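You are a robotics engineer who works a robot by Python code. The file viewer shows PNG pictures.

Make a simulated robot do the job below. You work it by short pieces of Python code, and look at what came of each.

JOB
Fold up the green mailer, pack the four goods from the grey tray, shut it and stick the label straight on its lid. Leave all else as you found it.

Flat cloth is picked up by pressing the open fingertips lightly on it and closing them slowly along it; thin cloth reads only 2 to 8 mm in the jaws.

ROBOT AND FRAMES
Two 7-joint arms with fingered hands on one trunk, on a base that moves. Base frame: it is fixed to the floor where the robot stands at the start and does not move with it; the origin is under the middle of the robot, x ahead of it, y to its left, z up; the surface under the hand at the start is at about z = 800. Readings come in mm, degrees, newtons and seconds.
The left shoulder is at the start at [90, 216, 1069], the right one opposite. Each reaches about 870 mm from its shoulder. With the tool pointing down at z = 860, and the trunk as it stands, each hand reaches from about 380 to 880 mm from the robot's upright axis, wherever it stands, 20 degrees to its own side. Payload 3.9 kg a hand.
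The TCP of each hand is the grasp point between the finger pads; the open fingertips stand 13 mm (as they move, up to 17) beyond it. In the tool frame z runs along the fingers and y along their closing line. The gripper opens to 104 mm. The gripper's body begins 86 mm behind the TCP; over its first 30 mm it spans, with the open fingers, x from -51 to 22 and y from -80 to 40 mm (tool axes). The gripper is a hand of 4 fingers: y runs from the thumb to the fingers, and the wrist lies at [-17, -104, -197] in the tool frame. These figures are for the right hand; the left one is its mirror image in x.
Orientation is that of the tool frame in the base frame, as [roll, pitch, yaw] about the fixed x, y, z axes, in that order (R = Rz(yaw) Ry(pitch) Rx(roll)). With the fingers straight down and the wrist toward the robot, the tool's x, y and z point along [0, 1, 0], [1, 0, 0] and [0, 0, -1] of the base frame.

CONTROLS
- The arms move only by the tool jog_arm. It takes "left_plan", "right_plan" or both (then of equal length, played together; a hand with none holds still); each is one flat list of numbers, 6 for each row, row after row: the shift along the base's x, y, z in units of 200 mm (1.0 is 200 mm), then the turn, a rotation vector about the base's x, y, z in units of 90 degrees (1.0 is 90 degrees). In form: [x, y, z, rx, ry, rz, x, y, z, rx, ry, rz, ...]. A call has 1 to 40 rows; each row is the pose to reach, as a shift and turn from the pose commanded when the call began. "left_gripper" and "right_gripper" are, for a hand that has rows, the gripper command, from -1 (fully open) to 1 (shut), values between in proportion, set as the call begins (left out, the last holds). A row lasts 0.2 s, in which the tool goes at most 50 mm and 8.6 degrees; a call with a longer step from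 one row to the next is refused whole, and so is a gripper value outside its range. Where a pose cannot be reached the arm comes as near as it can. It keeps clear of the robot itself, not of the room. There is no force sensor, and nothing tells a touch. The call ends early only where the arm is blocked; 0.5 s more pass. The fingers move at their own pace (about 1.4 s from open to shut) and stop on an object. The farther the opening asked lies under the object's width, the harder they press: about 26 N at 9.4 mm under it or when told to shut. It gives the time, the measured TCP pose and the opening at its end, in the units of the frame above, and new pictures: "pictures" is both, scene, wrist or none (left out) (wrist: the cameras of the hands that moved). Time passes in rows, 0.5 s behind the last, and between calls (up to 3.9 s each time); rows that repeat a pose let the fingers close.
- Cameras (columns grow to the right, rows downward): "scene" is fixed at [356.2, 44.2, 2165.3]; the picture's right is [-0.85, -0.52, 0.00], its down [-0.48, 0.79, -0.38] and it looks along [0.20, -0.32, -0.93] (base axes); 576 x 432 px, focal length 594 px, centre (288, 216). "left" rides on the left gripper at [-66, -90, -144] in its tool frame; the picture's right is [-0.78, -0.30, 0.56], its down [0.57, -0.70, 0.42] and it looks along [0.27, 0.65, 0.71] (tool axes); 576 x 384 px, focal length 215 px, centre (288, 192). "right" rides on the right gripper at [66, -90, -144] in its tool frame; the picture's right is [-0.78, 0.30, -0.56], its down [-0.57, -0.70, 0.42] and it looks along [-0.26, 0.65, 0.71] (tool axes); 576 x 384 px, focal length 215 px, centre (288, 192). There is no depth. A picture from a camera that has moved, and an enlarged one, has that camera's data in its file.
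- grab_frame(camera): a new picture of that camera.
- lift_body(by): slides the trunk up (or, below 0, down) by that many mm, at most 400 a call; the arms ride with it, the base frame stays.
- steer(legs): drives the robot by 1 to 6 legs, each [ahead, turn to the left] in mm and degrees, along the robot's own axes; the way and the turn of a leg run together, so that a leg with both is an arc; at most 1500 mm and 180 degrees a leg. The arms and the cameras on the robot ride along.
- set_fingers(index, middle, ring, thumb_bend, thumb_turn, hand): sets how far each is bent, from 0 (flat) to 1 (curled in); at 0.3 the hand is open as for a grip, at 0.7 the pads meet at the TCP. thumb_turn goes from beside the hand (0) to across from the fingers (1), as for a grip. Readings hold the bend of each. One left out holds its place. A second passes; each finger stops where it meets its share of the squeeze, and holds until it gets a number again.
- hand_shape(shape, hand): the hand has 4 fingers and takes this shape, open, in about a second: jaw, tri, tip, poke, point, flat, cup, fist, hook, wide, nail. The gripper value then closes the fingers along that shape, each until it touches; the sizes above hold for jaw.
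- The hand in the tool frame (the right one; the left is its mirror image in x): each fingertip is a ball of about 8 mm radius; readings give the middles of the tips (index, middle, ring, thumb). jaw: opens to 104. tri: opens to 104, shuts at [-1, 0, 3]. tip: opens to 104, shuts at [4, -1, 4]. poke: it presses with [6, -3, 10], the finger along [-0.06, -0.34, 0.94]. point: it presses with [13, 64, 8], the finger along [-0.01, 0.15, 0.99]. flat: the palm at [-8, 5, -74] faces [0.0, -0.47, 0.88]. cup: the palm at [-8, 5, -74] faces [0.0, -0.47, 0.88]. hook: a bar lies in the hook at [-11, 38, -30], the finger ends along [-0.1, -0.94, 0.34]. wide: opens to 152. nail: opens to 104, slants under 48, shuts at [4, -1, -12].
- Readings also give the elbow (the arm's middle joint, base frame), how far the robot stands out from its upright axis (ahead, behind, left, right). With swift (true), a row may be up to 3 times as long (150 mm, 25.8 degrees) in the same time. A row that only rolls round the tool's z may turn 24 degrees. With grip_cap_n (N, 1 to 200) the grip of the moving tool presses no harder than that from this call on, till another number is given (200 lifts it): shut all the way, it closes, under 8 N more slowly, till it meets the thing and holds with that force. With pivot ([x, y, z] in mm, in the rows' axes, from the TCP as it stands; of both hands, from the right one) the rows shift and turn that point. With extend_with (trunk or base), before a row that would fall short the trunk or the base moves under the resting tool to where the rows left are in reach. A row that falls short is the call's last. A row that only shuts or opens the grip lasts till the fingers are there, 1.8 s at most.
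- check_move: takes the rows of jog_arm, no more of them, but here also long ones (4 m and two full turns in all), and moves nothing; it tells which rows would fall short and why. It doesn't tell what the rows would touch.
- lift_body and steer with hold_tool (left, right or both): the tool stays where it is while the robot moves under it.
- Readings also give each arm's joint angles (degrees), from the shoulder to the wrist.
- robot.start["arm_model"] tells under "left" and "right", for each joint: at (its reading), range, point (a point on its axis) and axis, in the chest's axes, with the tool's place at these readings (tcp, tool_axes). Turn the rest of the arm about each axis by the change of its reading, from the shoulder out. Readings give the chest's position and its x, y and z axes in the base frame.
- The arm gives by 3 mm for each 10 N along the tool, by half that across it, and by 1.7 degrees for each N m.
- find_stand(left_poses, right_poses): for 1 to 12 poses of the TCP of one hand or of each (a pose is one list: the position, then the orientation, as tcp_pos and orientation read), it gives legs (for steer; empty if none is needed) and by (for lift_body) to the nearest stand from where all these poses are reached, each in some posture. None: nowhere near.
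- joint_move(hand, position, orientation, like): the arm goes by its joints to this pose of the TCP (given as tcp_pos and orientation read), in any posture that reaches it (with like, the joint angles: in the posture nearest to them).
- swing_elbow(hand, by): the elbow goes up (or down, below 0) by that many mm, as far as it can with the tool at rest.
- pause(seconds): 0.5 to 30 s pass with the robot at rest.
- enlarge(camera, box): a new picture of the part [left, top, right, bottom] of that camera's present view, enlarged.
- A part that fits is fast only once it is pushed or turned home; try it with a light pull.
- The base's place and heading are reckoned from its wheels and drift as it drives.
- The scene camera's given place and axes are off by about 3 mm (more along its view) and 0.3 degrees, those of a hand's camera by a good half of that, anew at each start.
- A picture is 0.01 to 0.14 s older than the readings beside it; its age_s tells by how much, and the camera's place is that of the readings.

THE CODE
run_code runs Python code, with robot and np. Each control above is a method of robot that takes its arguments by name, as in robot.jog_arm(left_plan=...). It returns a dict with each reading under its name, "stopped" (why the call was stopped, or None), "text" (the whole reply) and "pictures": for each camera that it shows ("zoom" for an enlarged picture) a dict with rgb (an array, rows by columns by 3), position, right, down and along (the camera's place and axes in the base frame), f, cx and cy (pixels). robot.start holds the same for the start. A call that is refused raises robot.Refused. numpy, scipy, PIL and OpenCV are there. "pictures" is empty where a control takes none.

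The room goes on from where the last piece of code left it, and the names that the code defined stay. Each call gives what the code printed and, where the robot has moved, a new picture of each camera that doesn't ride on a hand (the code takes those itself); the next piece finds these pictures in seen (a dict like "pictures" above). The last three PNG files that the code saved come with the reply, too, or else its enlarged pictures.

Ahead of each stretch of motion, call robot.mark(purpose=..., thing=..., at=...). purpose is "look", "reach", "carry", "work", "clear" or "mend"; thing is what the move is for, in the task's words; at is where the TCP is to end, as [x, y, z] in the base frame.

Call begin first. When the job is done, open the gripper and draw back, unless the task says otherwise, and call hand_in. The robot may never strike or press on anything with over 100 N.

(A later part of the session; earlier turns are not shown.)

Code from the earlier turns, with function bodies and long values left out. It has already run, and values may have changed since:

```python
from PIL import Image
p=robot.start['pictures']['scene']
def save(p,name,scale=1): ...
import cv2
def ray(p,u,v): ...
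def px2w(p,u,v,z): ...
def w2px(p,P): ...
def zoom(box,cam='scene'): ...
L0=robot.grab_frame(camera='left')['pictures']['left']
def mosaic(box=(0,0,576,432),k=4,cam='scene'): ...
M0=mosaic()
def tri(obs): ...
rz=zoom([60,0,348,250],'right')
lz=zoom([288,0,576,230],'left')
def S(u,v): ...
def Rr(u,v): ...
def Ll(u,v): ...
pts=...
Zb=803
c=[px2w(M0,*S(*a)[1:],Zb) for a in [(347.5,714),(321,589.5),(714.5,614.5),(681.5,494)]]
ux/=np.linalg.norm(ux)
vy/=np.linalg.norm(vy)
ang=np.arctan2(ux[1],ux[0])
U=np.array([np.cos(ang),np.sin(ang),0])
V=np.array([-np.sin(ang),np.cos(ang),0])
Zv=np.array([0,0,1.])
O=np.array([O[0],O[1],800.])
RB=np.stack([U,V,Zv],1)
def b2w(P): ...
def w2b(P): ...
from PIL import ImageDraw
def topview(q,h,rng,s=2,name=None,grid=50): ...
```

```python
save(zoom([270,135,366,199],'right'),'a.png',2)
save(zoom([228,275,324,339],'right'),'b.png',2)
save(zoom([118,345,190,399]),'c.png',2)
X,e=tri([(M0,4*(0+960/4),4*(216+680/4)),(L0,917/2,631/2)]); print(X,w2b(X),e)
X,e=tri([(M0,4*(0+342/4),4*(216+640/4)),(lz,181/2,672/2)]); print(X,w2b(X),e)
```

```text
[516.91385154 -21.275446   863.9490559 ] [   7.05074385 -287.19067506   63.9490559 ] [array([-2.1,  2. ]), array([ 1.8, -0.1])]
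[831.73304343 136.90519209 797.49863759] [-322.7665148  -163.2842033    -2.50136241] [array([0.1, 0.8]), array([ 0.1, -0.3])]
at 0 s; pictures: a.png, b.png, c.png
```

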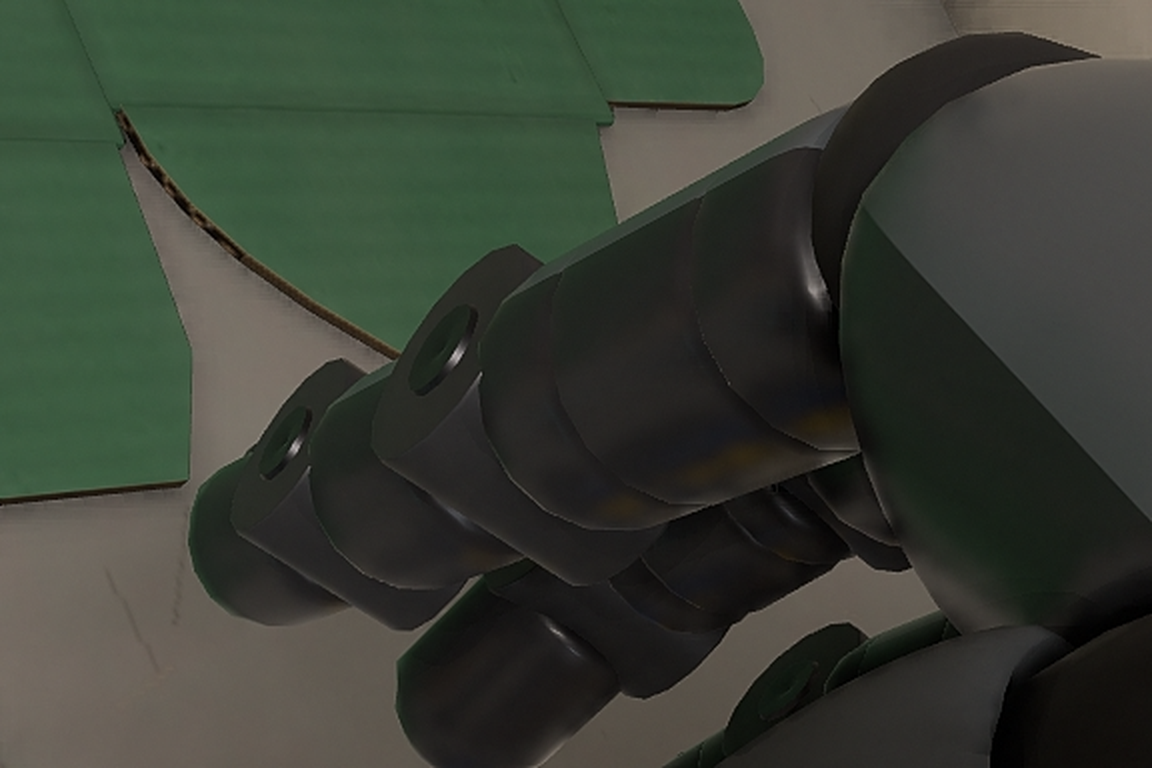

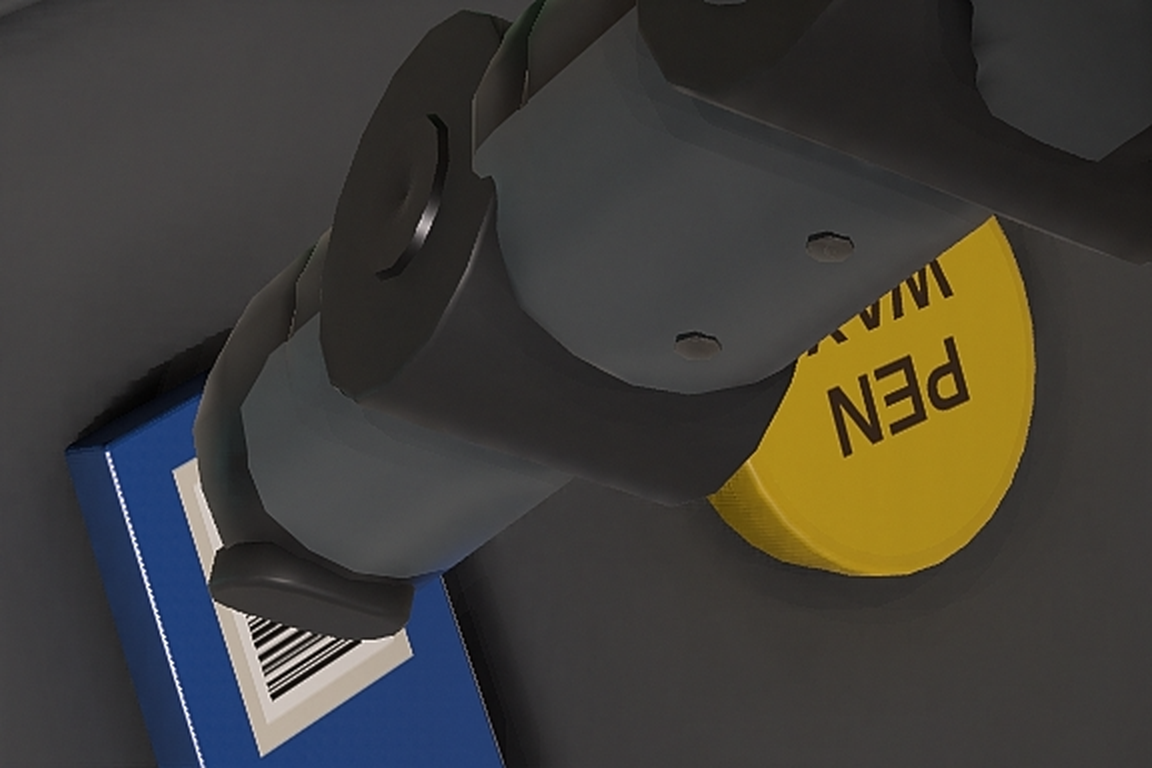

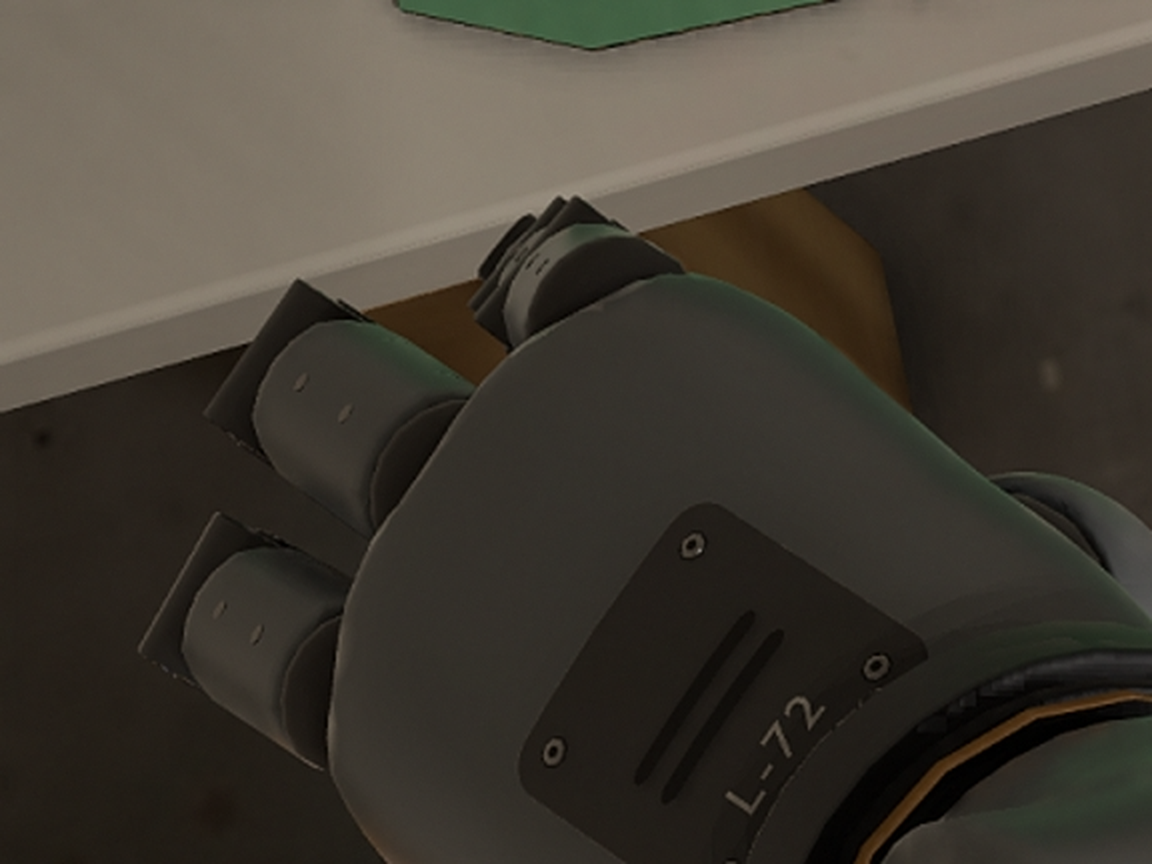

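```python
from scipy.spatial.transform import Rotation as Rot
from scipy.optimize import least_squares
AM=robot.start['arm_model']
def fk(hand,q):
    m=AM[hand]; R=np.eye(3); t=np.zeros(3); pts=[]
    for i in range(7):
        a=np.array(m['axis'][i]); a/=np.linalg.norm(a); p0=np.array(m['point'][i])
        pts.append(R@p0+t)
        Ri=Rot.from_rotvec(a*np.radians(q[i]-m['at'][i])).as_matrix()
        t=R@(p0-Ri@p0)+t; R=R@Ri
    return R@np.array(m['tcp'])+t, R@np.array(m['tool_axes']).T, np.array(pts)
for h in ('left','right'):
    P,R,pts=fk(h,AM[h]['at']); print(h,P,np.linalg.norm(np.diff(pts,axis=0),axis=1).round())
save(zoom([330,378,474,432]),'a.png',2)
save(zoom([0,230,288,384],'left'),'b.png',2)
```

```text
left [604.1  49.7 -23.8] [ 70.  87. 205. 113. 240.  55.]
right [ 481.1 -404.4  -77.5] [ 70.  87. 205. 113. 240.  55.]
at 0 s; pictures: a.png, b.png
```

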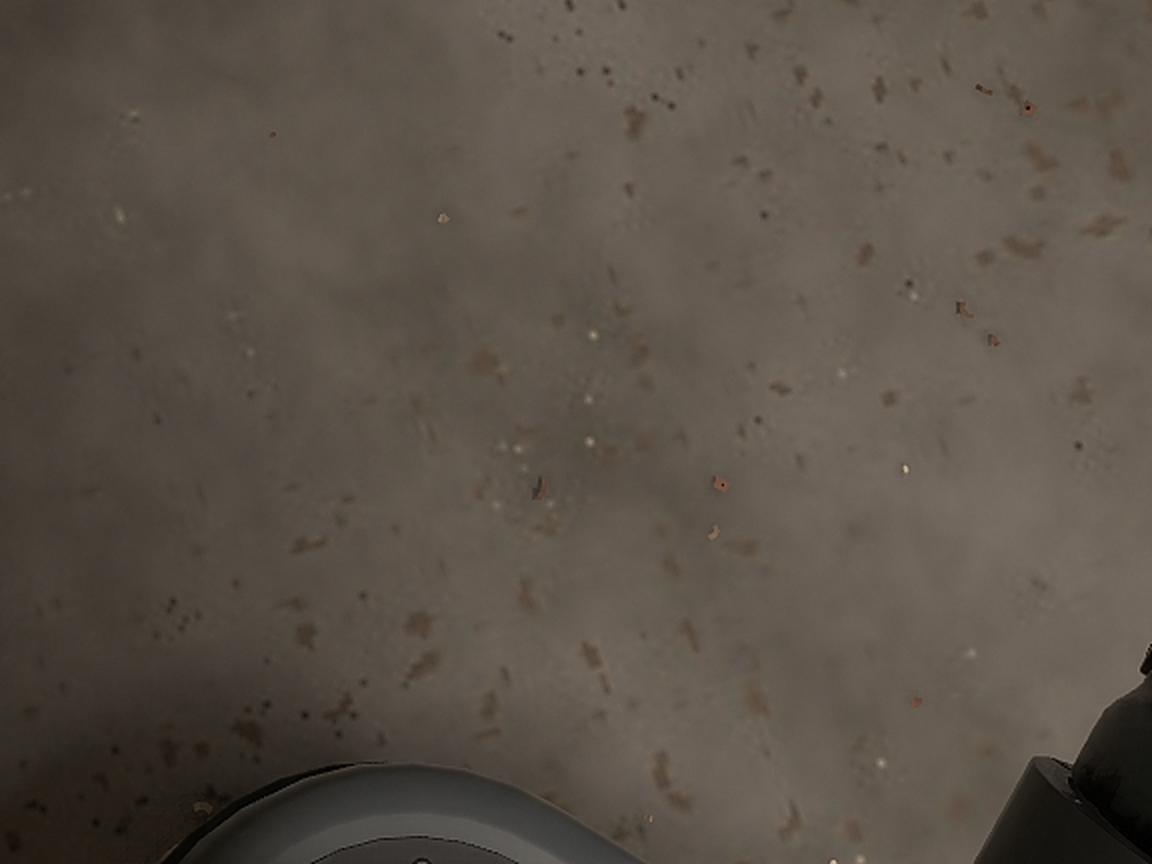

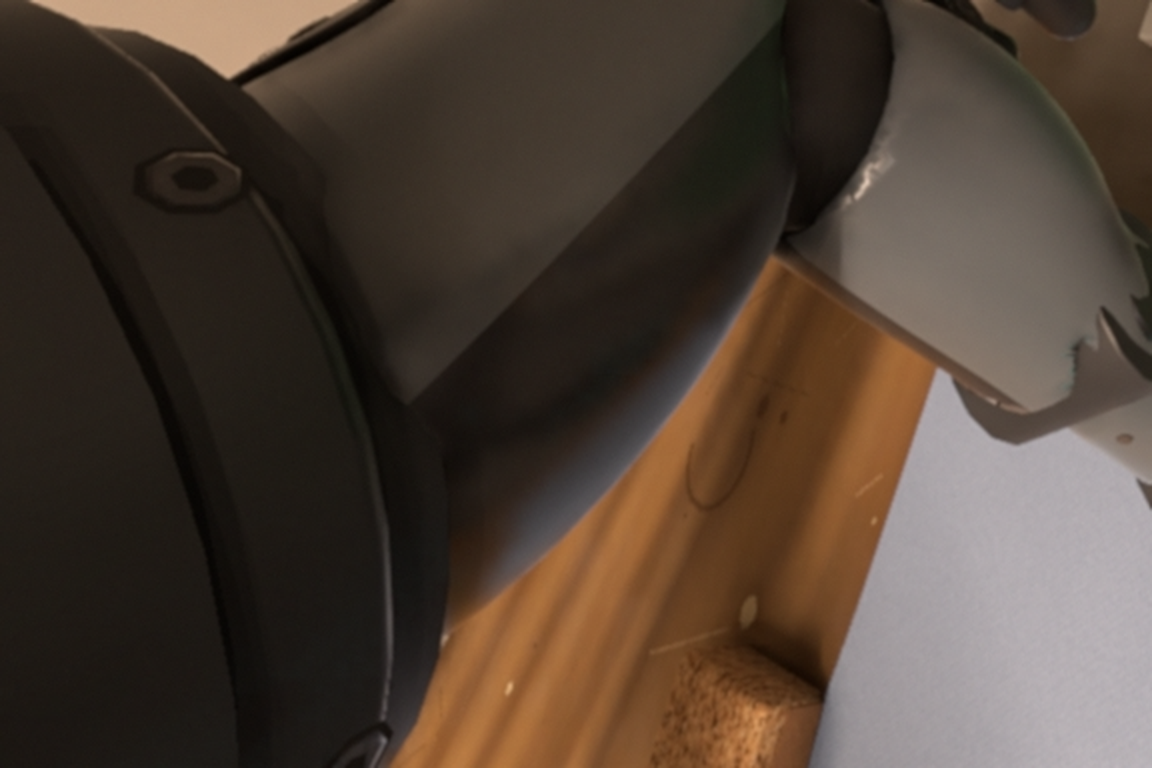

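```python
for z in (100,200,300): print(z,px2w(p,378.8,419.6,z).round(),w2b(px2w(p,378.8,419.6,z)).round())
def simlegs(legs,x=342.,y=-681.,th=132.7):
    for a,t in legs:
        n=50
        for i in range(n):
            th+=t/n/2; x+=a/n*np.cos(np.radians(th)); y+=a/n*np.sin(np.radians(th)); th+=t/n/2
    return round(x),round(y),round(th,1)
legs=[[40,-32],[100,0]]
print(simlegs(legs),simlegs(legs+[[100,0]]))
robot.mark(purpose='reach',thing='green mailer',at=list(b2w([150,-30,220])))
r=robot.steer(legs=legs); print(r['text'])
```

```text
100 [ 162. -211.  100.] [ 388. -419. -700.]
200 [ 171. -199.  200.] [ 372. -421. -600.]
300 [ 180. -187.  300.] [ 357. -422. -500.]
(306, -547, 100.7) (287, -449, 100.7)
clock: 3.3
left_tcp_pos: [661.3, -343.4, 1023.5]
left_orientation: [180.0, 0.0, 58.0]
left_grip_width: 103.7
left_shape: jaw
left_bend: [0.3, 0.3, 0.3, 0.3, 0.98]
left_fingertips: [[-12.4, 58.6, 3.2], [11.3, 59.8, 3.8], [34.4, 60.2, -0.1], [-0.1, -60.3, 1.6]]
left_joint angles: [96.2, 55.7, -64.9, 87.7, -104.7, 83.2, -126.7]
left_elbow: [593.5, 62.9, 1154.1]
right_tcp_pos: [315.4, -663.5, 969.9]
right_orientation: [180.0, 0.1, 58.0]
right_grip_width: 103.9
right_shape: jaw
right_bend: [0.3, 0.3, 0.3, 0.3, 0.98]
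right_fingertips: [[12.5, 59.5, 2.8], [-11.0, 59.7, 4.1], [-34.9, 59.7, 0.2], [-0.3, -59.5, 0.8]]
right_joint angles: [-11.3, 81.7, 32.1, 127.4, 77.7, -79.7, 30.3]
right_elbow: [-89.2, -533.7, 1018.4]
trunk travel left (down, up): [-500.0, 440.0]
robot x, y, heading: [124.3, -65.0, -32.2]
stands out: [681.0, 244.0, 426.0, 581.0]
chest position: [123.2, -65.2, 1047.4]
chest axes: [[0.8477, -0.5305, 0.0005], [0.5305, 0.8477, 0.0001], [-0.0005, 0.0002, 1.0]]
at 3 s; pictures: scene
```

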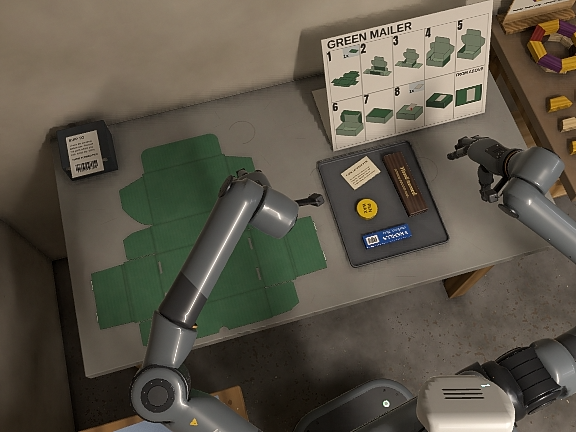

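```python
M1=mosaic()
topview(M1,15,(310,610,-110,230),3,'a.png')
topview(M1,-600,(-200,900,-620,0),1,'b.png',100)
L1=robot.grab_frame(camera='left')['pictures']['left']; R1=robot.grab_frame(camera='right')['pictures']['right']
Image.fromarray(np.vstack([L1['rgb'],R1['rgb']])).resize((1152,1536),Image.LANCZOS).save('c.png')
print(w2b([124.3,-65,0]))
```

```text
[ 305.58620142 -545.90683926 -800.        ]
at 3 s; pictures: a.png, b.png, c.png
```

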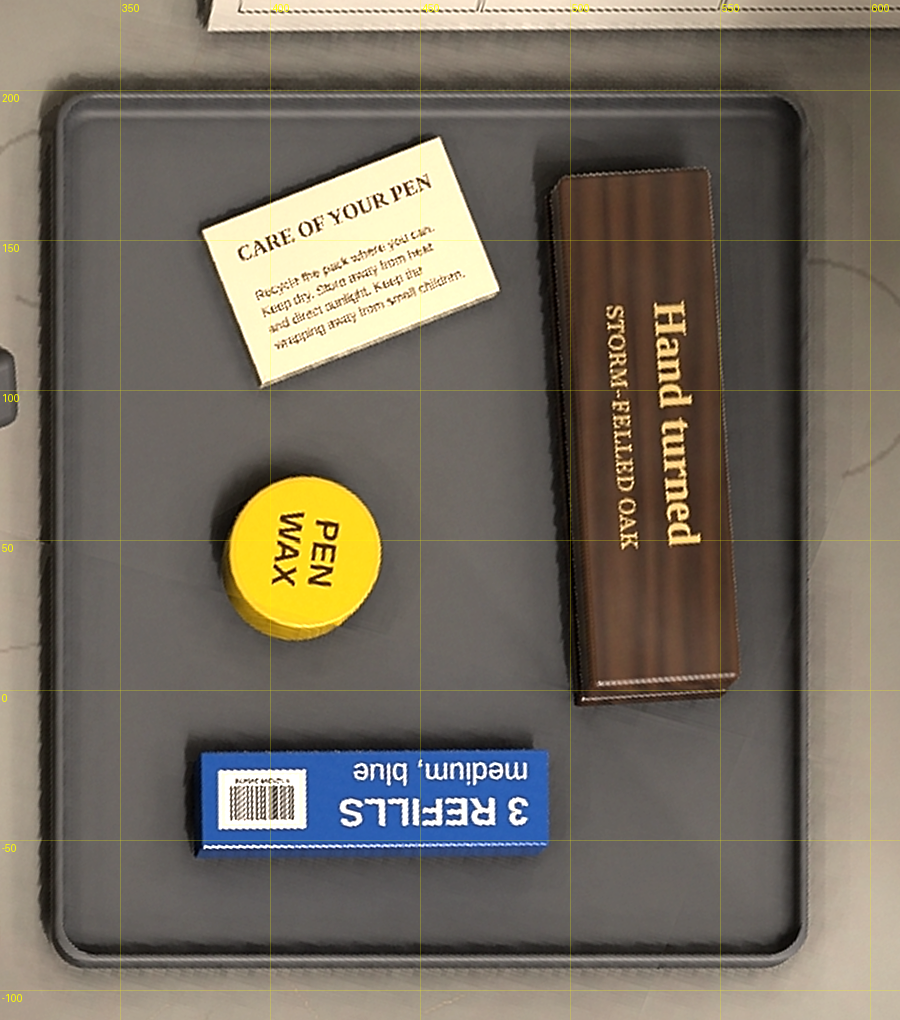

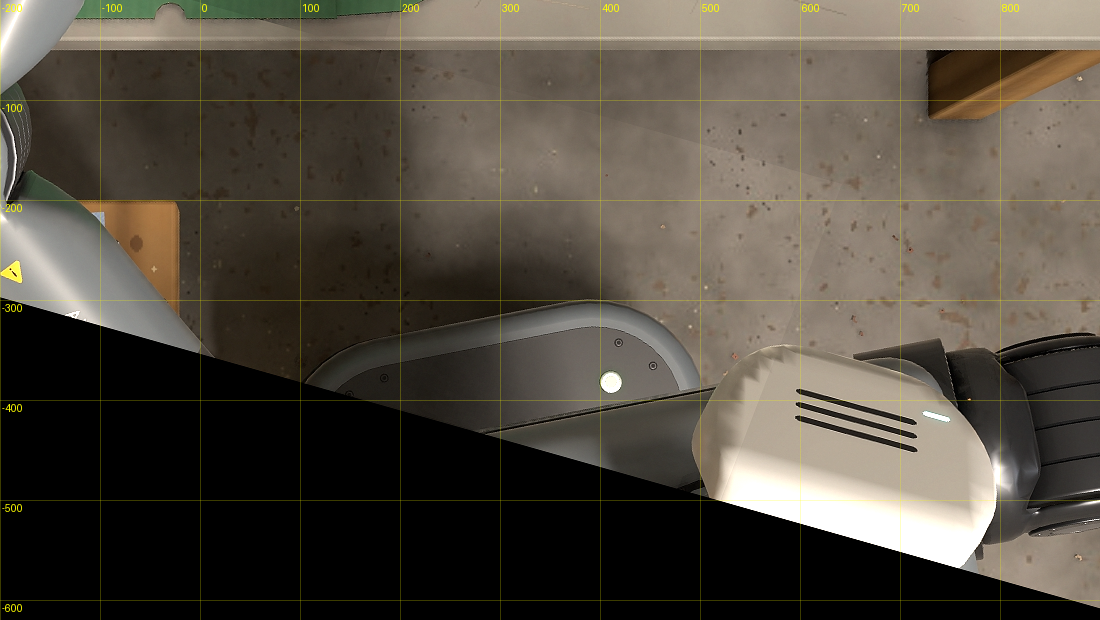

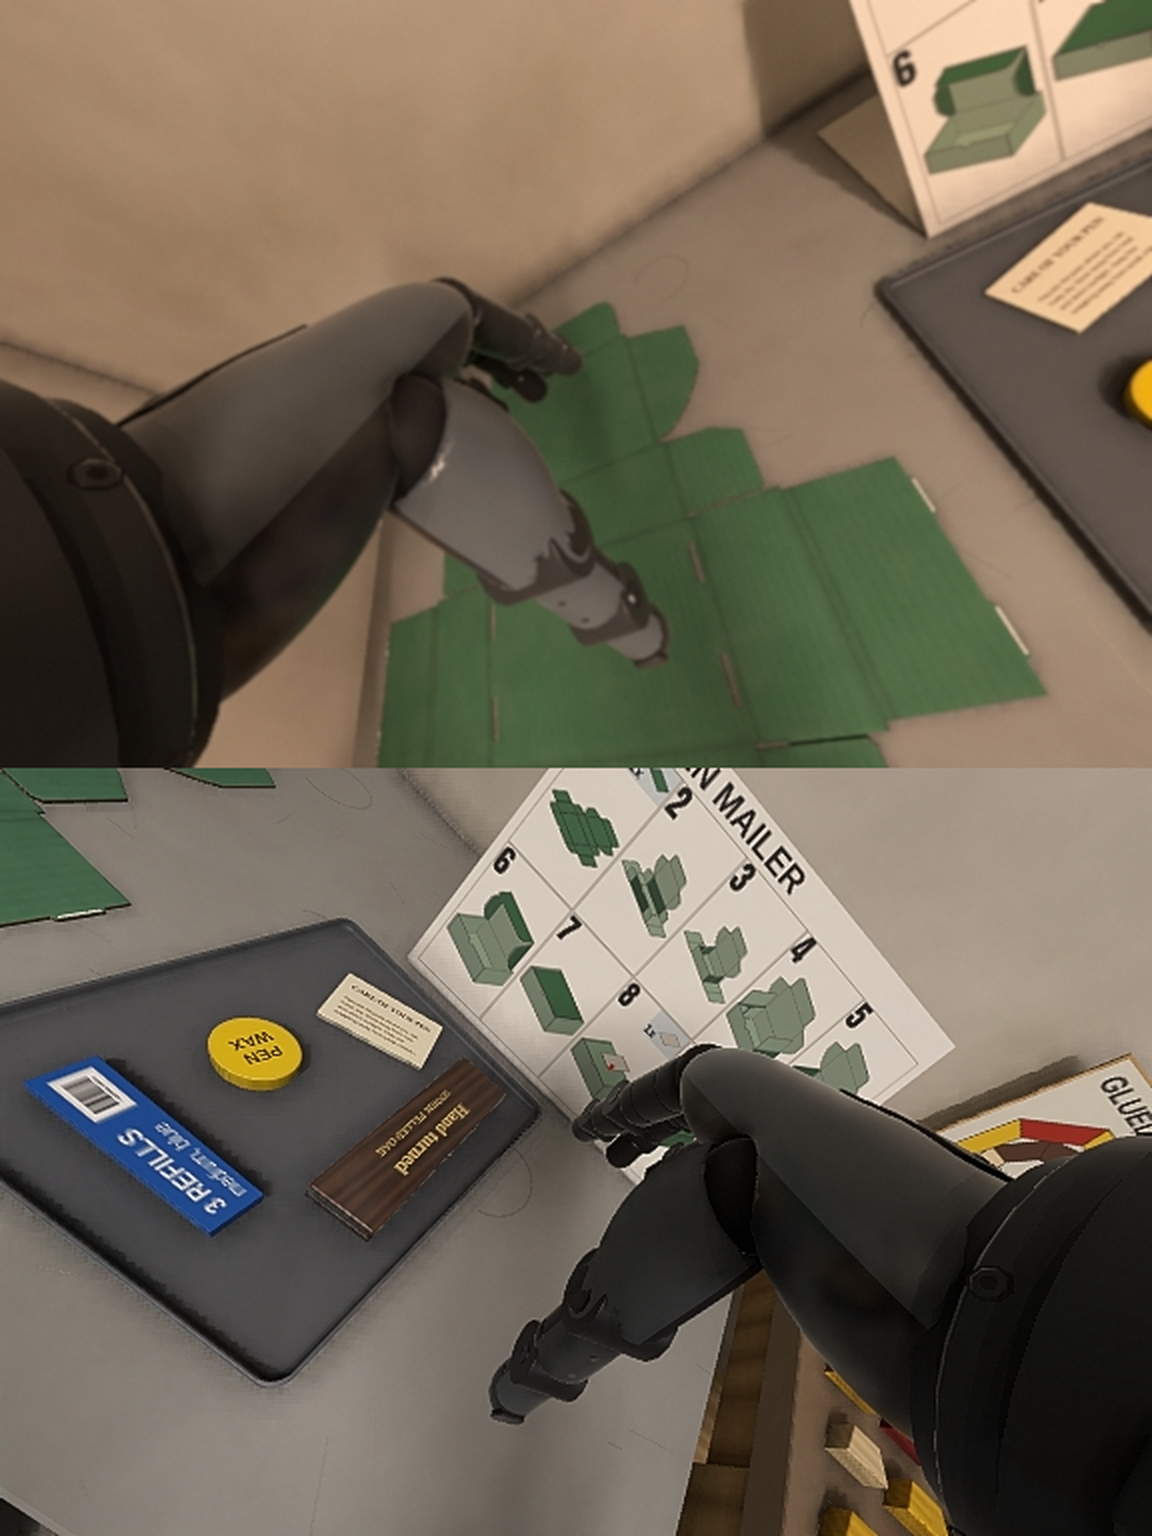

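```python
def unit(a): a=np.asarray(a,float); return a/np.linalg.norm(a)
def Rdown(yaw,pitch=0,roll=0):
    # box-frame tool rotation: y (thumb->fingers) heads along yaw (deg from u), z down; pitch>0 tips z toward +y heading; roll about heading
    y=np.array([np.cos(np.radians(yaw)),np.sin(np.radians(yaw)),0]); z=np.array([0,0,-1.]); x=np.cross(y,z)
    R=np.stack([x,y,z],1)
    return Rot.from_rotvec(y*np.radians(roll)).as_matrix()@R@Rot.from_rotvec([-np.radians(pitch),0,0]).as_matrix()
def Rscoop(yaw,slope,fang=8.6,roll=0):
    # finger heads along yaw, sloping down by slope, nail underneath
    return Rdown(yaw+180,-(90-(slope-fang)),roll)
print(Rscoop(90,35).round(2))
def ik(hand,Pb,Rb,stand,lift=0,q0=None,n=6,seed=0):
    x,y,th=stand; Rc=Rot.from_euler('z',th,degrees=True).as_matrix(); c=np.array([x,y,246.5+lift])
    P=Rc.T@(np.asarray(Pb,float)-c); R=Rc.T@Rb
    rg=np.array(AM[hand]['range']); mid=rg.mean(1); half=(rg[:,1]-rg[:,0])/2
    rs=np.random.RandomState(seed); out=[]
    def f(q):
        p_,R_,_=fk(hand,q)
        return np.r_[(p_-P),Rot.from_matrix(R_@R.T).as_rotvec()*200,((q-mid)/half)**3*1.5]
    for i in range(n):
        s=np.array(q0) if (q0 is not None and i==0) else mid+half*rs.uniform(-.7,.7,7)
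        r=least_squares(f,np.clip(s,rg[:,0]+.1,rg[:,1]-.1),bounds=(rg[:,0],rg[:,1]),max_nfev=60)
        e=np.linalg.norm(r.fun[:6]); pts=fk(hand,r.x)[2]@Rc.T+c
        out.append((e,r.cost,r.x,pts))
    out.sort(key=lambda a:a[1]); return out
TIP={'right':np.array([13,63,0.]),'left':np.array([-13,63,0.])}
def tp(hand,tip,R,off=None): return np.asarray(tip,float)-R@(TIP[hand] if off is None else np.asarray(off,float)),R
keys=[('right','dust',*tp('right',[165,240,10],Rscoop(165,35))),
('right','backend',*tp('right',[140,-15,150],Rscoop(165,20))),
('right','front',*tp('right',[60,-155,10],Rscoop(100,35))),
('right','side',*tp('right',[276,-30,10],Rscoop(160,35))),
('right','hold',[80,0,15],Rdown(170)),
('right','pen',[530,85,20],Rdown(180)),
('right','pen2',[0,45,20],Rdown(90)),
('left','hold',[-70,15,15],Rdown(10)),
('left','hold2',[-40,-30,15],Rdown(70)),
('left','side',*tp('left',[-260,-75,10],Rscoop(60,35))),
('left','ear',*tp('left',[-170,90,35],Rscoop(10,45))),
('left','label',[-235,320,80],Rdown(90,70)),
('left','label2',[15,-50,90],Rdown(90,70))]
for st in [(255,-410,105),(255,-410,120)]:
    print(st)
    for h,nm,P,R in keys:
        o=ik(h,P,R,st,n=4)[0]; print(h,nm,round(o[0],1),o[2].round(),'elb',o[3][3].round(),'wr',o[3][5].round())
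```

```text
[[ 1.   -0.    0.  ]
 [-0.   -0.44  0.9 ]
 [ 0.   -0.9  -0.44]]
(255, -410, 105)
right dust 0.0 [ 78.  57. -75.  80. -76.  60. -25.] elb [546.   5. 269.] wr [255. 185. 247.]
right backend 0.0 [ 72.  74. -46. 133. -86.  61.  20.] elb [621. -39. 294.] wr [286. -85. 353.]
right front 0.0 [126.  12. -90. 105. -87.  74. 123.] elb [279. -75. 420.] wr [  48. -260.  247.]
right side 0.0 [ 22.  83. -20. 144. -96.  69.   9.] elb [ 700. -132.  221.] wr [361. -93. 247.]
right hold 0.1 [ 126.   43. -135.  116.  -17.    2.  137.] elb [439. -33. 445.] wr [186.  -1. 211.]
right pen 0.0 [ 29. 117. -61. 104. -24.  58.  76.] elb [ 708. -204.  360.] wr [634. 102. 217.]
right pen2 0.0 [105.  22. -98. 105.  66. -82. 125.] elb [343.  -1. 336.] wr [ 17. -59. 217.]
left hold 0.0 [ 62.  81. -74.  95. -49.  64.  97.] elb [-263. -314.  269.] wr [-176.   13.  212.]
left hold2 0.0 [  2.  55. -10. 144.  51. -78.  16.] elb [-213. -423.   76.] wr [ -91. -122.  212.]
left side 0.0 [-27.  78.  28. 106. -80.  75. -44.] elb [-243. -515.  206.] wr [-285. -178.  247.]
left ear 0.0 [ 79.  80. -83.  79. -61.  80. -83.] elb [-252. -291.  310.] wr [-223.   50.  286.]
left label 0.0 [ 38.  36. -28.  63.  44.  19.   3.] elb [-162. -239.   79.] wr [-252.  100.   49.]
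left label2 0.0 [ -9.  80. -46. 139. -89. -61. 131.] elb [-248. -480.  172.] wr [  -2. -270.   59.]
(255, -410, 120)
right dust 0.0 [ 64.  83. -67.  95. -75.  57. -22.] elb [555.  22. 281.] wr [255. 185. 247.]
right backend 0.0 [ 32.  93.  -4. 142. -80.  62.  20.] elb [619. -34. 288.] wr [286. -85. 353.]
right front 0.0 [124.  23. -96. 114. -86.  76. 132.] elb [236. -40. 431.] wr [  48. -260.  247.]
right side 22.1 [-66.  94.  59. 144. -82.  55.  -2.] elb [ 681. -142.  313.] wr [354. -62. 252.]
right hold 3.2 [ 132.   60. -147.  122.  -54.    3.  172.] elb [425.  -2. 457.] wr [185.   3. 212.]
right pen 0.0 [-41.  58.  45. 100. -73.  91.  99.] elb [ 692. -230.  154.] wr [634. 102. 217.]
right pen2 0.0 [ 101.   42. -100.  120.   64.  -86.  132.] elb [328.  49. 342.] wr [ 17. -59. 217.]
left hold 0.0 [ 76.  56. -82.  80. -49.  68.  96.] elb [-244. -321.  254.] wr [-176.   13.  212.]
left hold2 0.1 [ 128.   61. -147.  119.  -38.    4.  153.] elb [-194. -354.  445.] wr [ -91. -122.  212.]
left side 0.0 [ 50.  94. -57. 102. -64.  59. -46.] elb [-259. -517.  291.] wr [-285. -178.  247.]
left ear 0.0 [ 89.  53. -89.  62. -59.  81. -87.] elb [-225. -292.  305.] wr [-223.   50.  286.]
left label 0.0 [ 69.  18. -78.  28.  74.  38.  12.] elb [-120. -209.  158.] wr [-252.  100.   49.]
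left label2 0.0 [ 10.  64. -57. 132. -89. -46. 127.] elb [-216. -534.  103.] wr [  -2. -270.   59.]
at 3 s; pictures: none, as the robot has not moved
```

```python
for st,lf in [((255,-455,100),130),((255,-430,100),200)]:
    print(st,lf)
    for h,nm,P,R in keys:
        o=ik(h,P,R,st,lf,n=4)[0]; print(h,nm,round(o[0],1),o[2].round(),'elb',o[3][3].round(),'wr',o[3][5].round())
for legs in ([[50,40],[60,-40]],[[10,20],[95,0],[5,-20]],[[65,40],[45,-40]]): print(legs,simlegs(legs,305.6,-545.9,100.5))
```

```text
(255, -455, 100) 130
right dust 0.0 [ 69.  35. -75.  53. -78.  54. -42.] elb [494. -50. 317.] wr [255. 185. 247.]
right backend 0.0 [  69.   66.  -68.  125. -100.   45.   11.] elb [627. -95. 387.] wr [286. -85. 353.]
right front 0.0 [ 105.    1.  -98.   94. -108.   73.  121.] elb [284. -94. 433.] wr [  48. -260.  247.]
right side 0.0 [  46.   75.  -66.  127. -111.   50.    4.] elb [ 685. -156.  341.] wr [361. -93. 247.]
right hold 0.0 [  33.   19.  -39.   89. -129.   67.  155.] elb [ 490. -152.  157.] wr [186.  -2. 212.]
right pen 0.0 [ 34.  84. -64.  80. -43.  58.  79.] elb [ 716. -202.  355.] wr [634. 102. 217.]
right pen2 0.0 [ 70.   7. -87.  81.  33. -84. 106.] elb [362. -78. 276.] wr [ 17. -59. 217.]
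left hold 0.0 [ 47.  70. -70.  79. -53.  58.  88.] elb [-242. -303.  326.] wr [-176.   13.  212.]
left hold2 0.0 [ 12.  78. -45. 130.  37. -40.  36.] elb [-259. -416.  304.] wr [ -91. -122.  212.]
left side 0.0 [  7. 110. -50. 103. -40.  30. -70.] elb [-256. -451.  455.] wr [-285. -178.  247.]
left ear 0.0 [ 61.  72. -76.  68. -66.  70. -88.] elb [-239. -281.  372.] wr [-223.   50.  286.]
left label 18.6 [ 56.  29. -87.  21.  90.  49.  10.] elb [ -95. -184.  241.] wr [-238.   87.   66.]
left label2 0.0 [-41.  10. -24. 123.   5.  25.  -9.] elb [  34. -606.  144.] wr [  -2. -270.   59.]
(255, -430, 100) 200
right dust 0.0 [ 62.  33. -75.  53. -82.  49. -43.] elb [494. -37. 351.] wr [255. 185. 247.]
right backend 0.0 [  56.   61.  -67.  126. -116.   45.   15.] elb [626. -78. 396.] wr [286. -85. 353.]
right front 0.0 [  91.   -6. -100.   89. -121.   77.  122.] elb [278. -75. 423.] wr [  48. -260.  247.]
right side 0.0 [  33.   68.  -64.  124. -124.   48.    4.] elb [ 682. -150.  355.] wr [361. -93. 247.]
right hold 0.0 [  25.   17.  -41.   86. -133.   60.  151.] elb [ 490. -162.  203.] wr [186.  -2. 212.]
right pen 0.0 [ 28.  80. -65.  78. -43.  53.  73.] elb [ 714. -182.  394.] wr [634. 102. 217.]
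right pen2 0.0 [ 59.   2. -88.  73.  22. -82. 106.] elb [357. -88. 291.] wr [ 17. -59. 217.]
left hold 0.0 [ 38.  66. -67.  76. -56.  54.  83.] elb [-236. -291.  358.] wr [-176.   13.  212.]
left hold2 0.0 [-15.  25. -14. 122.  27. -64. -11.] elb [ -80. -471.  184.] wr [ -91. -122.  212.]
left side 0.0 [  2. 101. -52. 100. -41.  24. -76.] elb [-264. -429.  481.] wr [-285. -178.  247.]
left ear 0.0 [ 51.  71. -72.  69. -70.  65. -90.] elb [-241. -270.  408.] wr [-223.   50.  286.]
left label 33.3 [ 51.  28. -85.  21.  90.  51.   7.] elb [ -91. -175.  287.] wr [-229.   79.   84.]
left label2 0.1 [-41.   9. -23. 110.   2.  38.  -6.] elb [  35. -580.  213.] wr [  -2. -270.   59.]
[[50, 40], [60, -40]] (251, -453, 100.5)
[[10, 20], [95, 0], [5, -20]] (252, -450, 100.5)
[[65, 40], [45, -40]] (251, -453, 100.5)
at 3 s; pictures: none, as the robot has not moved
```

```python
r=robot.steer(legs=[[10,20],[95,0],[5,-20]]); print(r['stopped'])
r=robot.lift_body(by=130,hold_tool='both'); print(r['text'])
last=r
L2=robot.grab_frame(camera='left')['pictures']['left']; R2=robot.grab_frame(camera='right')['pictures']['right']
Image.fromarray(np.vstack([L2['rgb'],R2['rgb']])).resize((1152,1536),Image.LANCZOS).save('c.png')
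print(w2b(r['left_tcp_pos']),w2b(r['right_tcp_pos']))
```

```text
stopped in leg 2: the robot was blocked (the scanner: something stands in the base's way); the commanded pose is now the measured one
clock: 10.7
left_tcp_pos: [789.4, -159.7, 1022.8]
left_orientation: [180.0, 0.0, 77.9]
left_grip_width: 103.7
left_shape: jaw
left_bend: [0.3, 0.3, 0.3, 0.3, 0.98]
left_fingertips: [[-12.4, 58.6, 3.2], [11.3, 59.8, 3.8], [34.4, 60.2, -0.1], [-0.1, -60.3, 1.6]]
left_joint angles: [86.6, 54.9, -71.3, 94.5, -114.1, 73.3, -118.1]
left_elbow: [594.9, 207.8, 1231.3]
right_tcp_pos: [574.2, -576.9, 968.6]
right_orientation: [180.0, 0.0, 77.9]
right_grip_width: 103.9
right_shape: jaw
right_bend: [0.3, 0.3, 0.3, 0.3, 0.98]
right_fingertips: [[12.5, 59.5, 2.8], [-11.0, 59.7, 4.1], [-34.9, 59.7, 0.2], [-0.3, -59.5, 0.8]]
right_joint angles: [-19.7, 74.5, 18.1, 129.8, 60.3, -65.3, 31.2]
right_elbow: [121.3, -581.7, 1106.1]
trunk travel left (down, up): [-630.0, 310.0]
robot x, y, heading: [186.9, -79.1, -12.1]
stands out: [682.0, 235.0, 434.0, 578.0]
chest position: [187.9, -80.5, 1174.2]
chest axes: [[0.9777, -0.2099, 0.0], [0.2099, 0.9777, 0.0001], [0.0, -0.0001, 1.0]]
[-76.17493281   6.89017266 222.8       ] [376.30056539 131.92138288 168.6       ]
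at 11 s; pictures: scene, c.png
```

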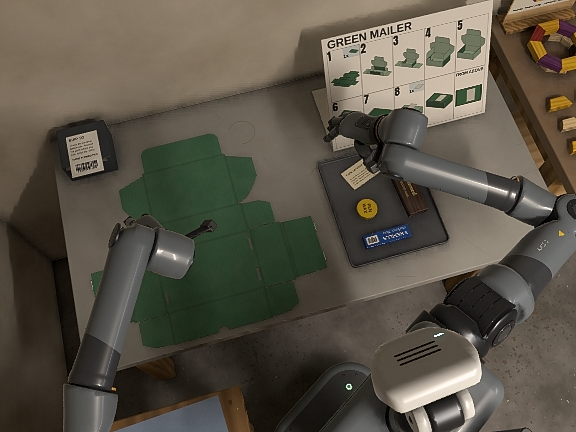

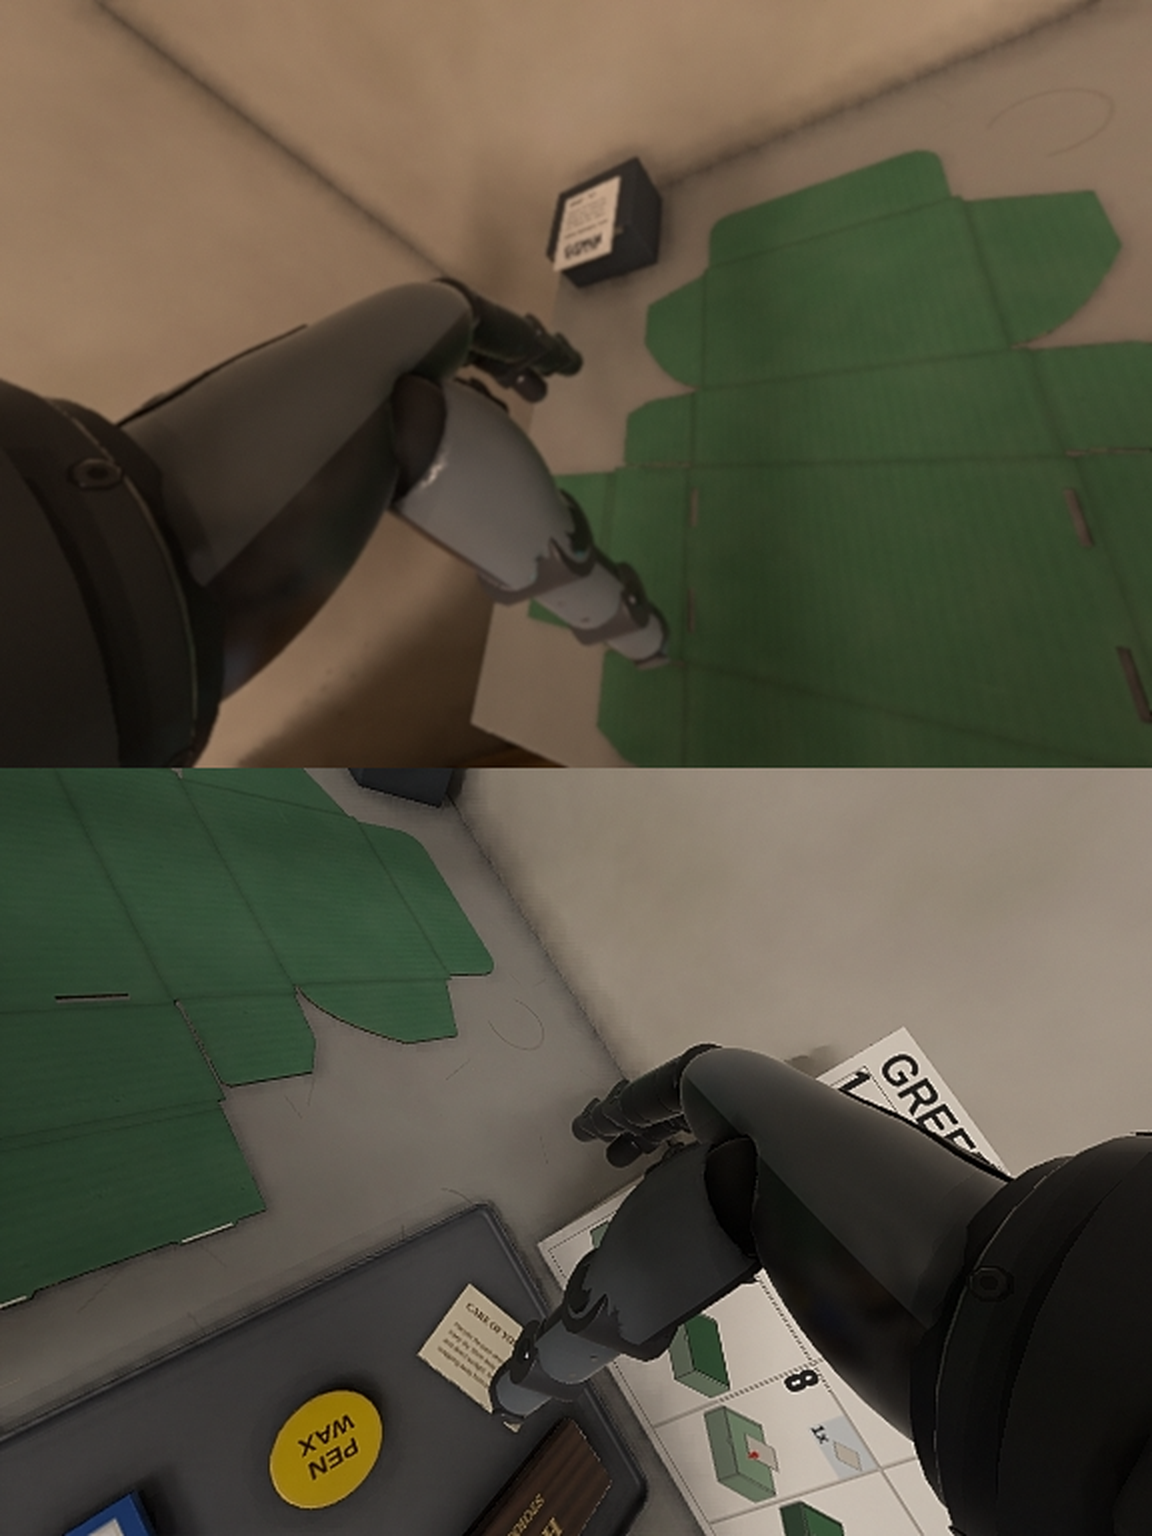

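```python
r=robot.steer(legs=[[0,-21],[50,0]],hold_tool='both'); print(r['text'])
last=r
print(w2b(r['left_tcp_pos']),w2b(r['right_tcp_pos']),w2b(r['chest position']))
```

```text
clock: 13.5
left_tcp_pos: [790.8, -158.1, 1022.8]
left_orientation: [180.0, 0.0, 77.8]
left_grip_width: 103.7
left_shape: jaw
left_bend: [0.3, 0.3, 0.3, 0.3, 0.98]
left_fingertips: [[-12.4, 58.6, 3.2], [11.3, 59.8, 3.8], [34.4, 60.2, -0.1], [-0.1, -60.3, 1.6]]
left_joint angles: [86.4, 56.1, -71.1, 95.3, -113.9, 73.3, -118.0]
left_elbow: [595.7, 209.7, 1236.0]
right_tcp_pos: [574.3, -575.7, 969.2]
right_orientation: [180.0, 0.1, 77.9]
right_grip_width: 103.9
right_shape: jaw
right_bend: [0.3, 0.3, 0.3, 0.3, 0.98]
right_fingertips: [[12.5, 59.5, 2.8], [-11.0, 59.7, 4.1], [-34.9, 59.7, 0.2], [-0.3, -59.5, 0.8]]
right_joint angles: [-18.5, 75.2, 16.8, 129.7, 60.3, -65.2, 31.6]
right_elbow: [119.6, -581.7, 1107.3]
trunk travel left (down, up): [-627.0, 313.0]
robot x, y, heading: [188.8, -81.8, -12.7]
stands out: [681.0, 235.0, 439.0, 579.0]
chest position: [188.1, -80.5, 1174.2]
chest axes: [[0.9755, -0.2198, -0.0002], [0.2198, 0.9755, 0.0001], [0.0001, -0.0001, 1.0]]
stopped in leg 1: the robot was blocked (the scanner: something stands in the base's way); the commanded pose is now the measured one
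[-78.3001875    6.83279239 222.8       ] [375.35127188 131.18054427 169.2       ] [ 273.67824511 -488.52589883  374.2       ]
at 13 s; pictures: scene
```

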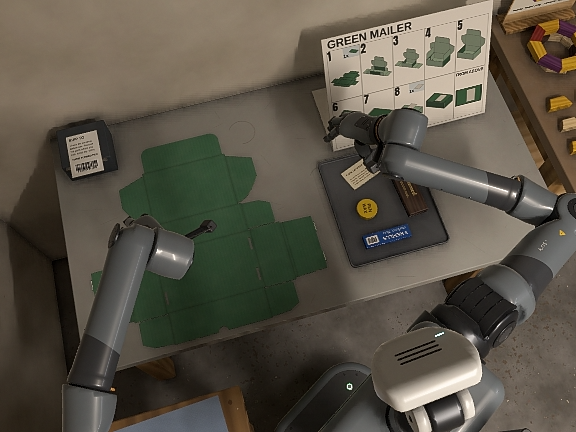

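```python
save(zoom([180,324,396,432]),'a.png',2)
M2=mosaic((144,324,576,432))
topview(M2,-600,(-200,700,-620,-100),1.3,'b.png',100)
```

```text
at 13 s; pictures: a.png, b.png
```

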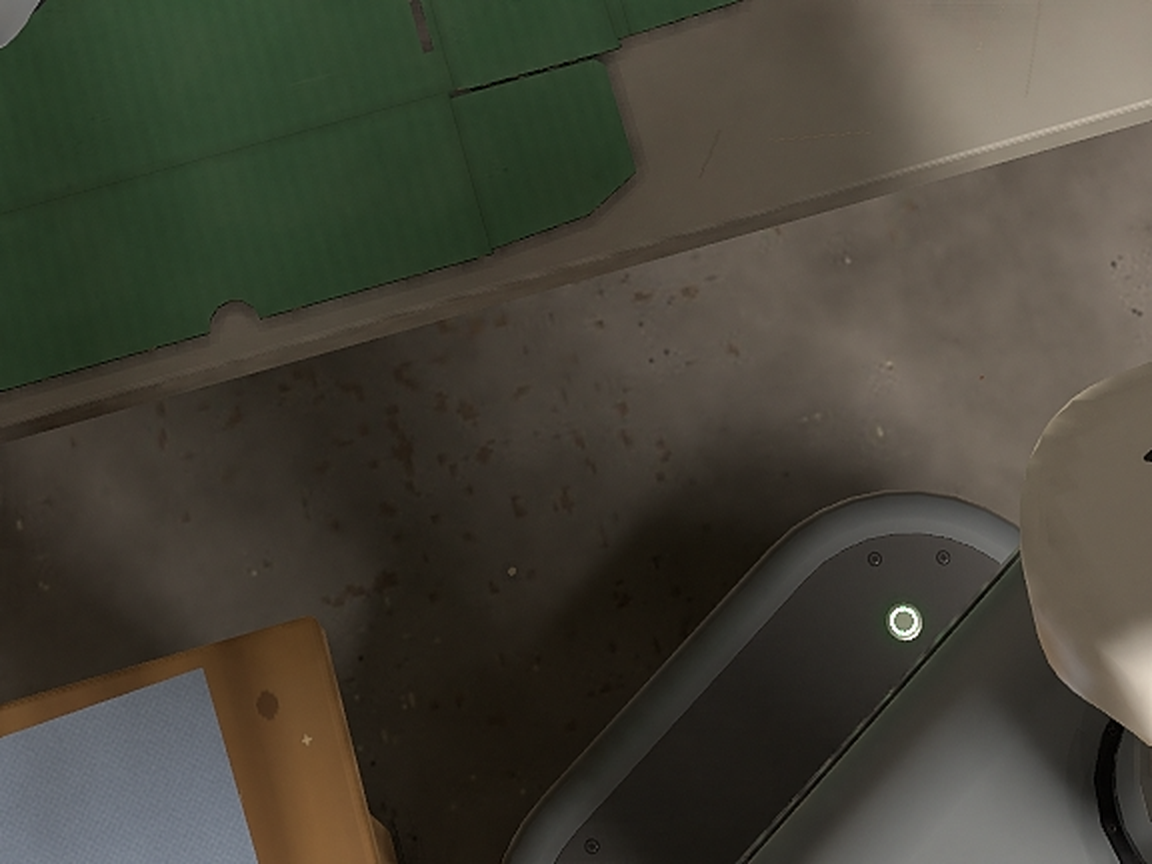

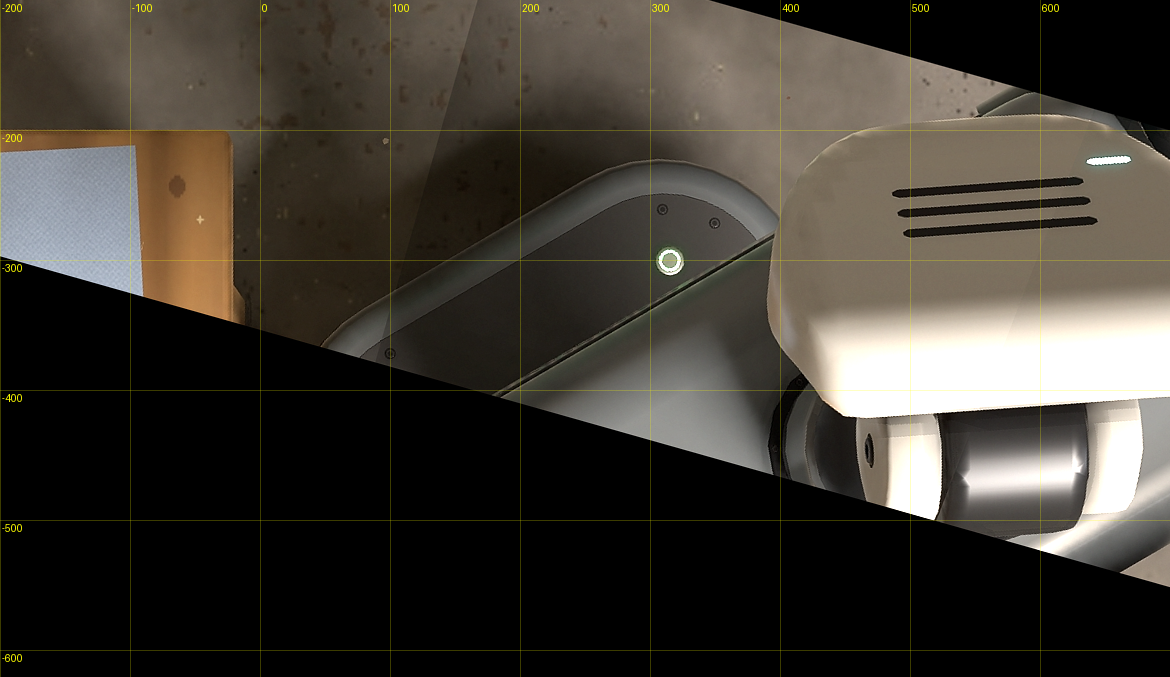

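```python
legs=[[-60,-27],[105,5]]
print(simlegs(legs,273.7,-488.5,120))
robot.mark(purpose='mend',thing='green mailer',at=list(last['left_tcp_pos']))
r=robot.steer(legs=legs,hold_tool='both'); print(r['text'])
last=r
print(w2b(r['left_tcp_pos']),w2b(r['right_tcp_pos']),w2b(r['chest position']))
```

```text
(281, -441, 98.0)
clock: 20.6
left_tcp_pos: [789.8, -160.4, 1022.9]
left_orientation: [-179.7, -0.1, 77.8]
left_grip_width: 103.7
left_shape: jaw
left_bend: [0.3, 0.3, 0.3, 0.3, 0.98]
left_fingertips: [[-12.4, 58.6, 3.2], [11.3, 59.8, 3.8], [34.4, 60.2, -0.1], [-0.1, -60.3, 1.6]]
left_joint angles: [73.8, 103.4, -66.8, 123.9, -107.0, 69.4, -112.1]
left_elbow: [615.3, 206.6, 1269.4]
right_tcp_pos: [574.5, -577.8, 969.3]
right_orientation: [180.0, 0.0, 78.1]
right_grip_width: 103.9
right_shape: jaw
right_bend: [0.3, 0.3, 0.3, 0.3, 0.98]
right_fingertips: [[12.5, 59.5, 2.8], [-11.0, 59.7, 4.1], [-34.9, 59.7, 0.2], [-0.3, -59.5, 0.8]]
right_joint angles: [31.6, 63.3, -31.0, 126.4, 53.1, -72.4, 35.1]
right_elbow: [133.2, -614.8, 1077.3]
trunk travel left (down, up): [-626.0, 314.0]
robot x, y, heading: [220.9, -123.4, -34.9]
stands out: [636.0, 238.0, 570.0, 536.0]
chest position: [220.0, -119.4, 1173.3]
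chest axes: [[0.8209, -0.5711, -0.0003], [0.5711, 0.8209, -0.0001], [0.0003, -0.0001, 1.0]]
[-75.93219241   7.65898805 222.9       ] [376.7580694  132.75246054 169.3       ] [ 280.60487322 -438.69777602  373.3       ]
at 21 s; pictures: scene
```

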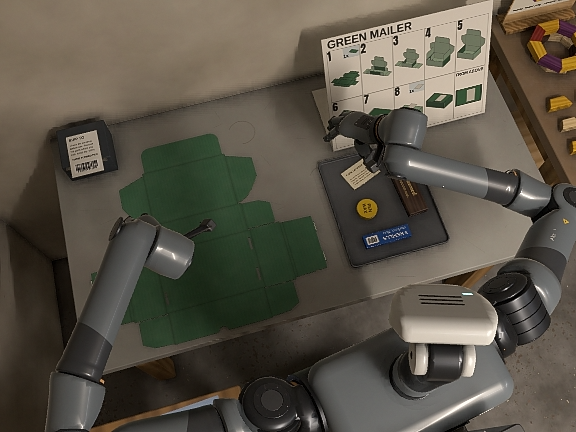

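```python
def cmosaic(cam,k=2):
    w,h=576//k,384//k
    img=np.zeros((k*384,k*576,3),np.uint8)
    for j in range(k):
        for i in range(k):
            z=zoom([i*w,j*h,(i+1)*w,(j+1)*h],cam); img[j*384:(j+1)*384,i*576:(i+1)*576]=z['rgb']
            if i==0 and j==0: q=dict(z)
    q['rgb']=img; return q
L3=cmosaic('left',3); R3=cmosaic('right',3)
a=topview(L3,2,(-300,300,-180,400),1.5); b=topview(R3,2,(-300,300,-180,400),1.5)
im=Image.new('RGB',(1800,870)); im.paste(a,(0,0)); im.paste(b,(900,0)); im.save('a.png')
topview(M0,3,(60,300,-160,170),4,'b.png',10)
```

```text
at 21 s; pictures: a.png, b.png
```

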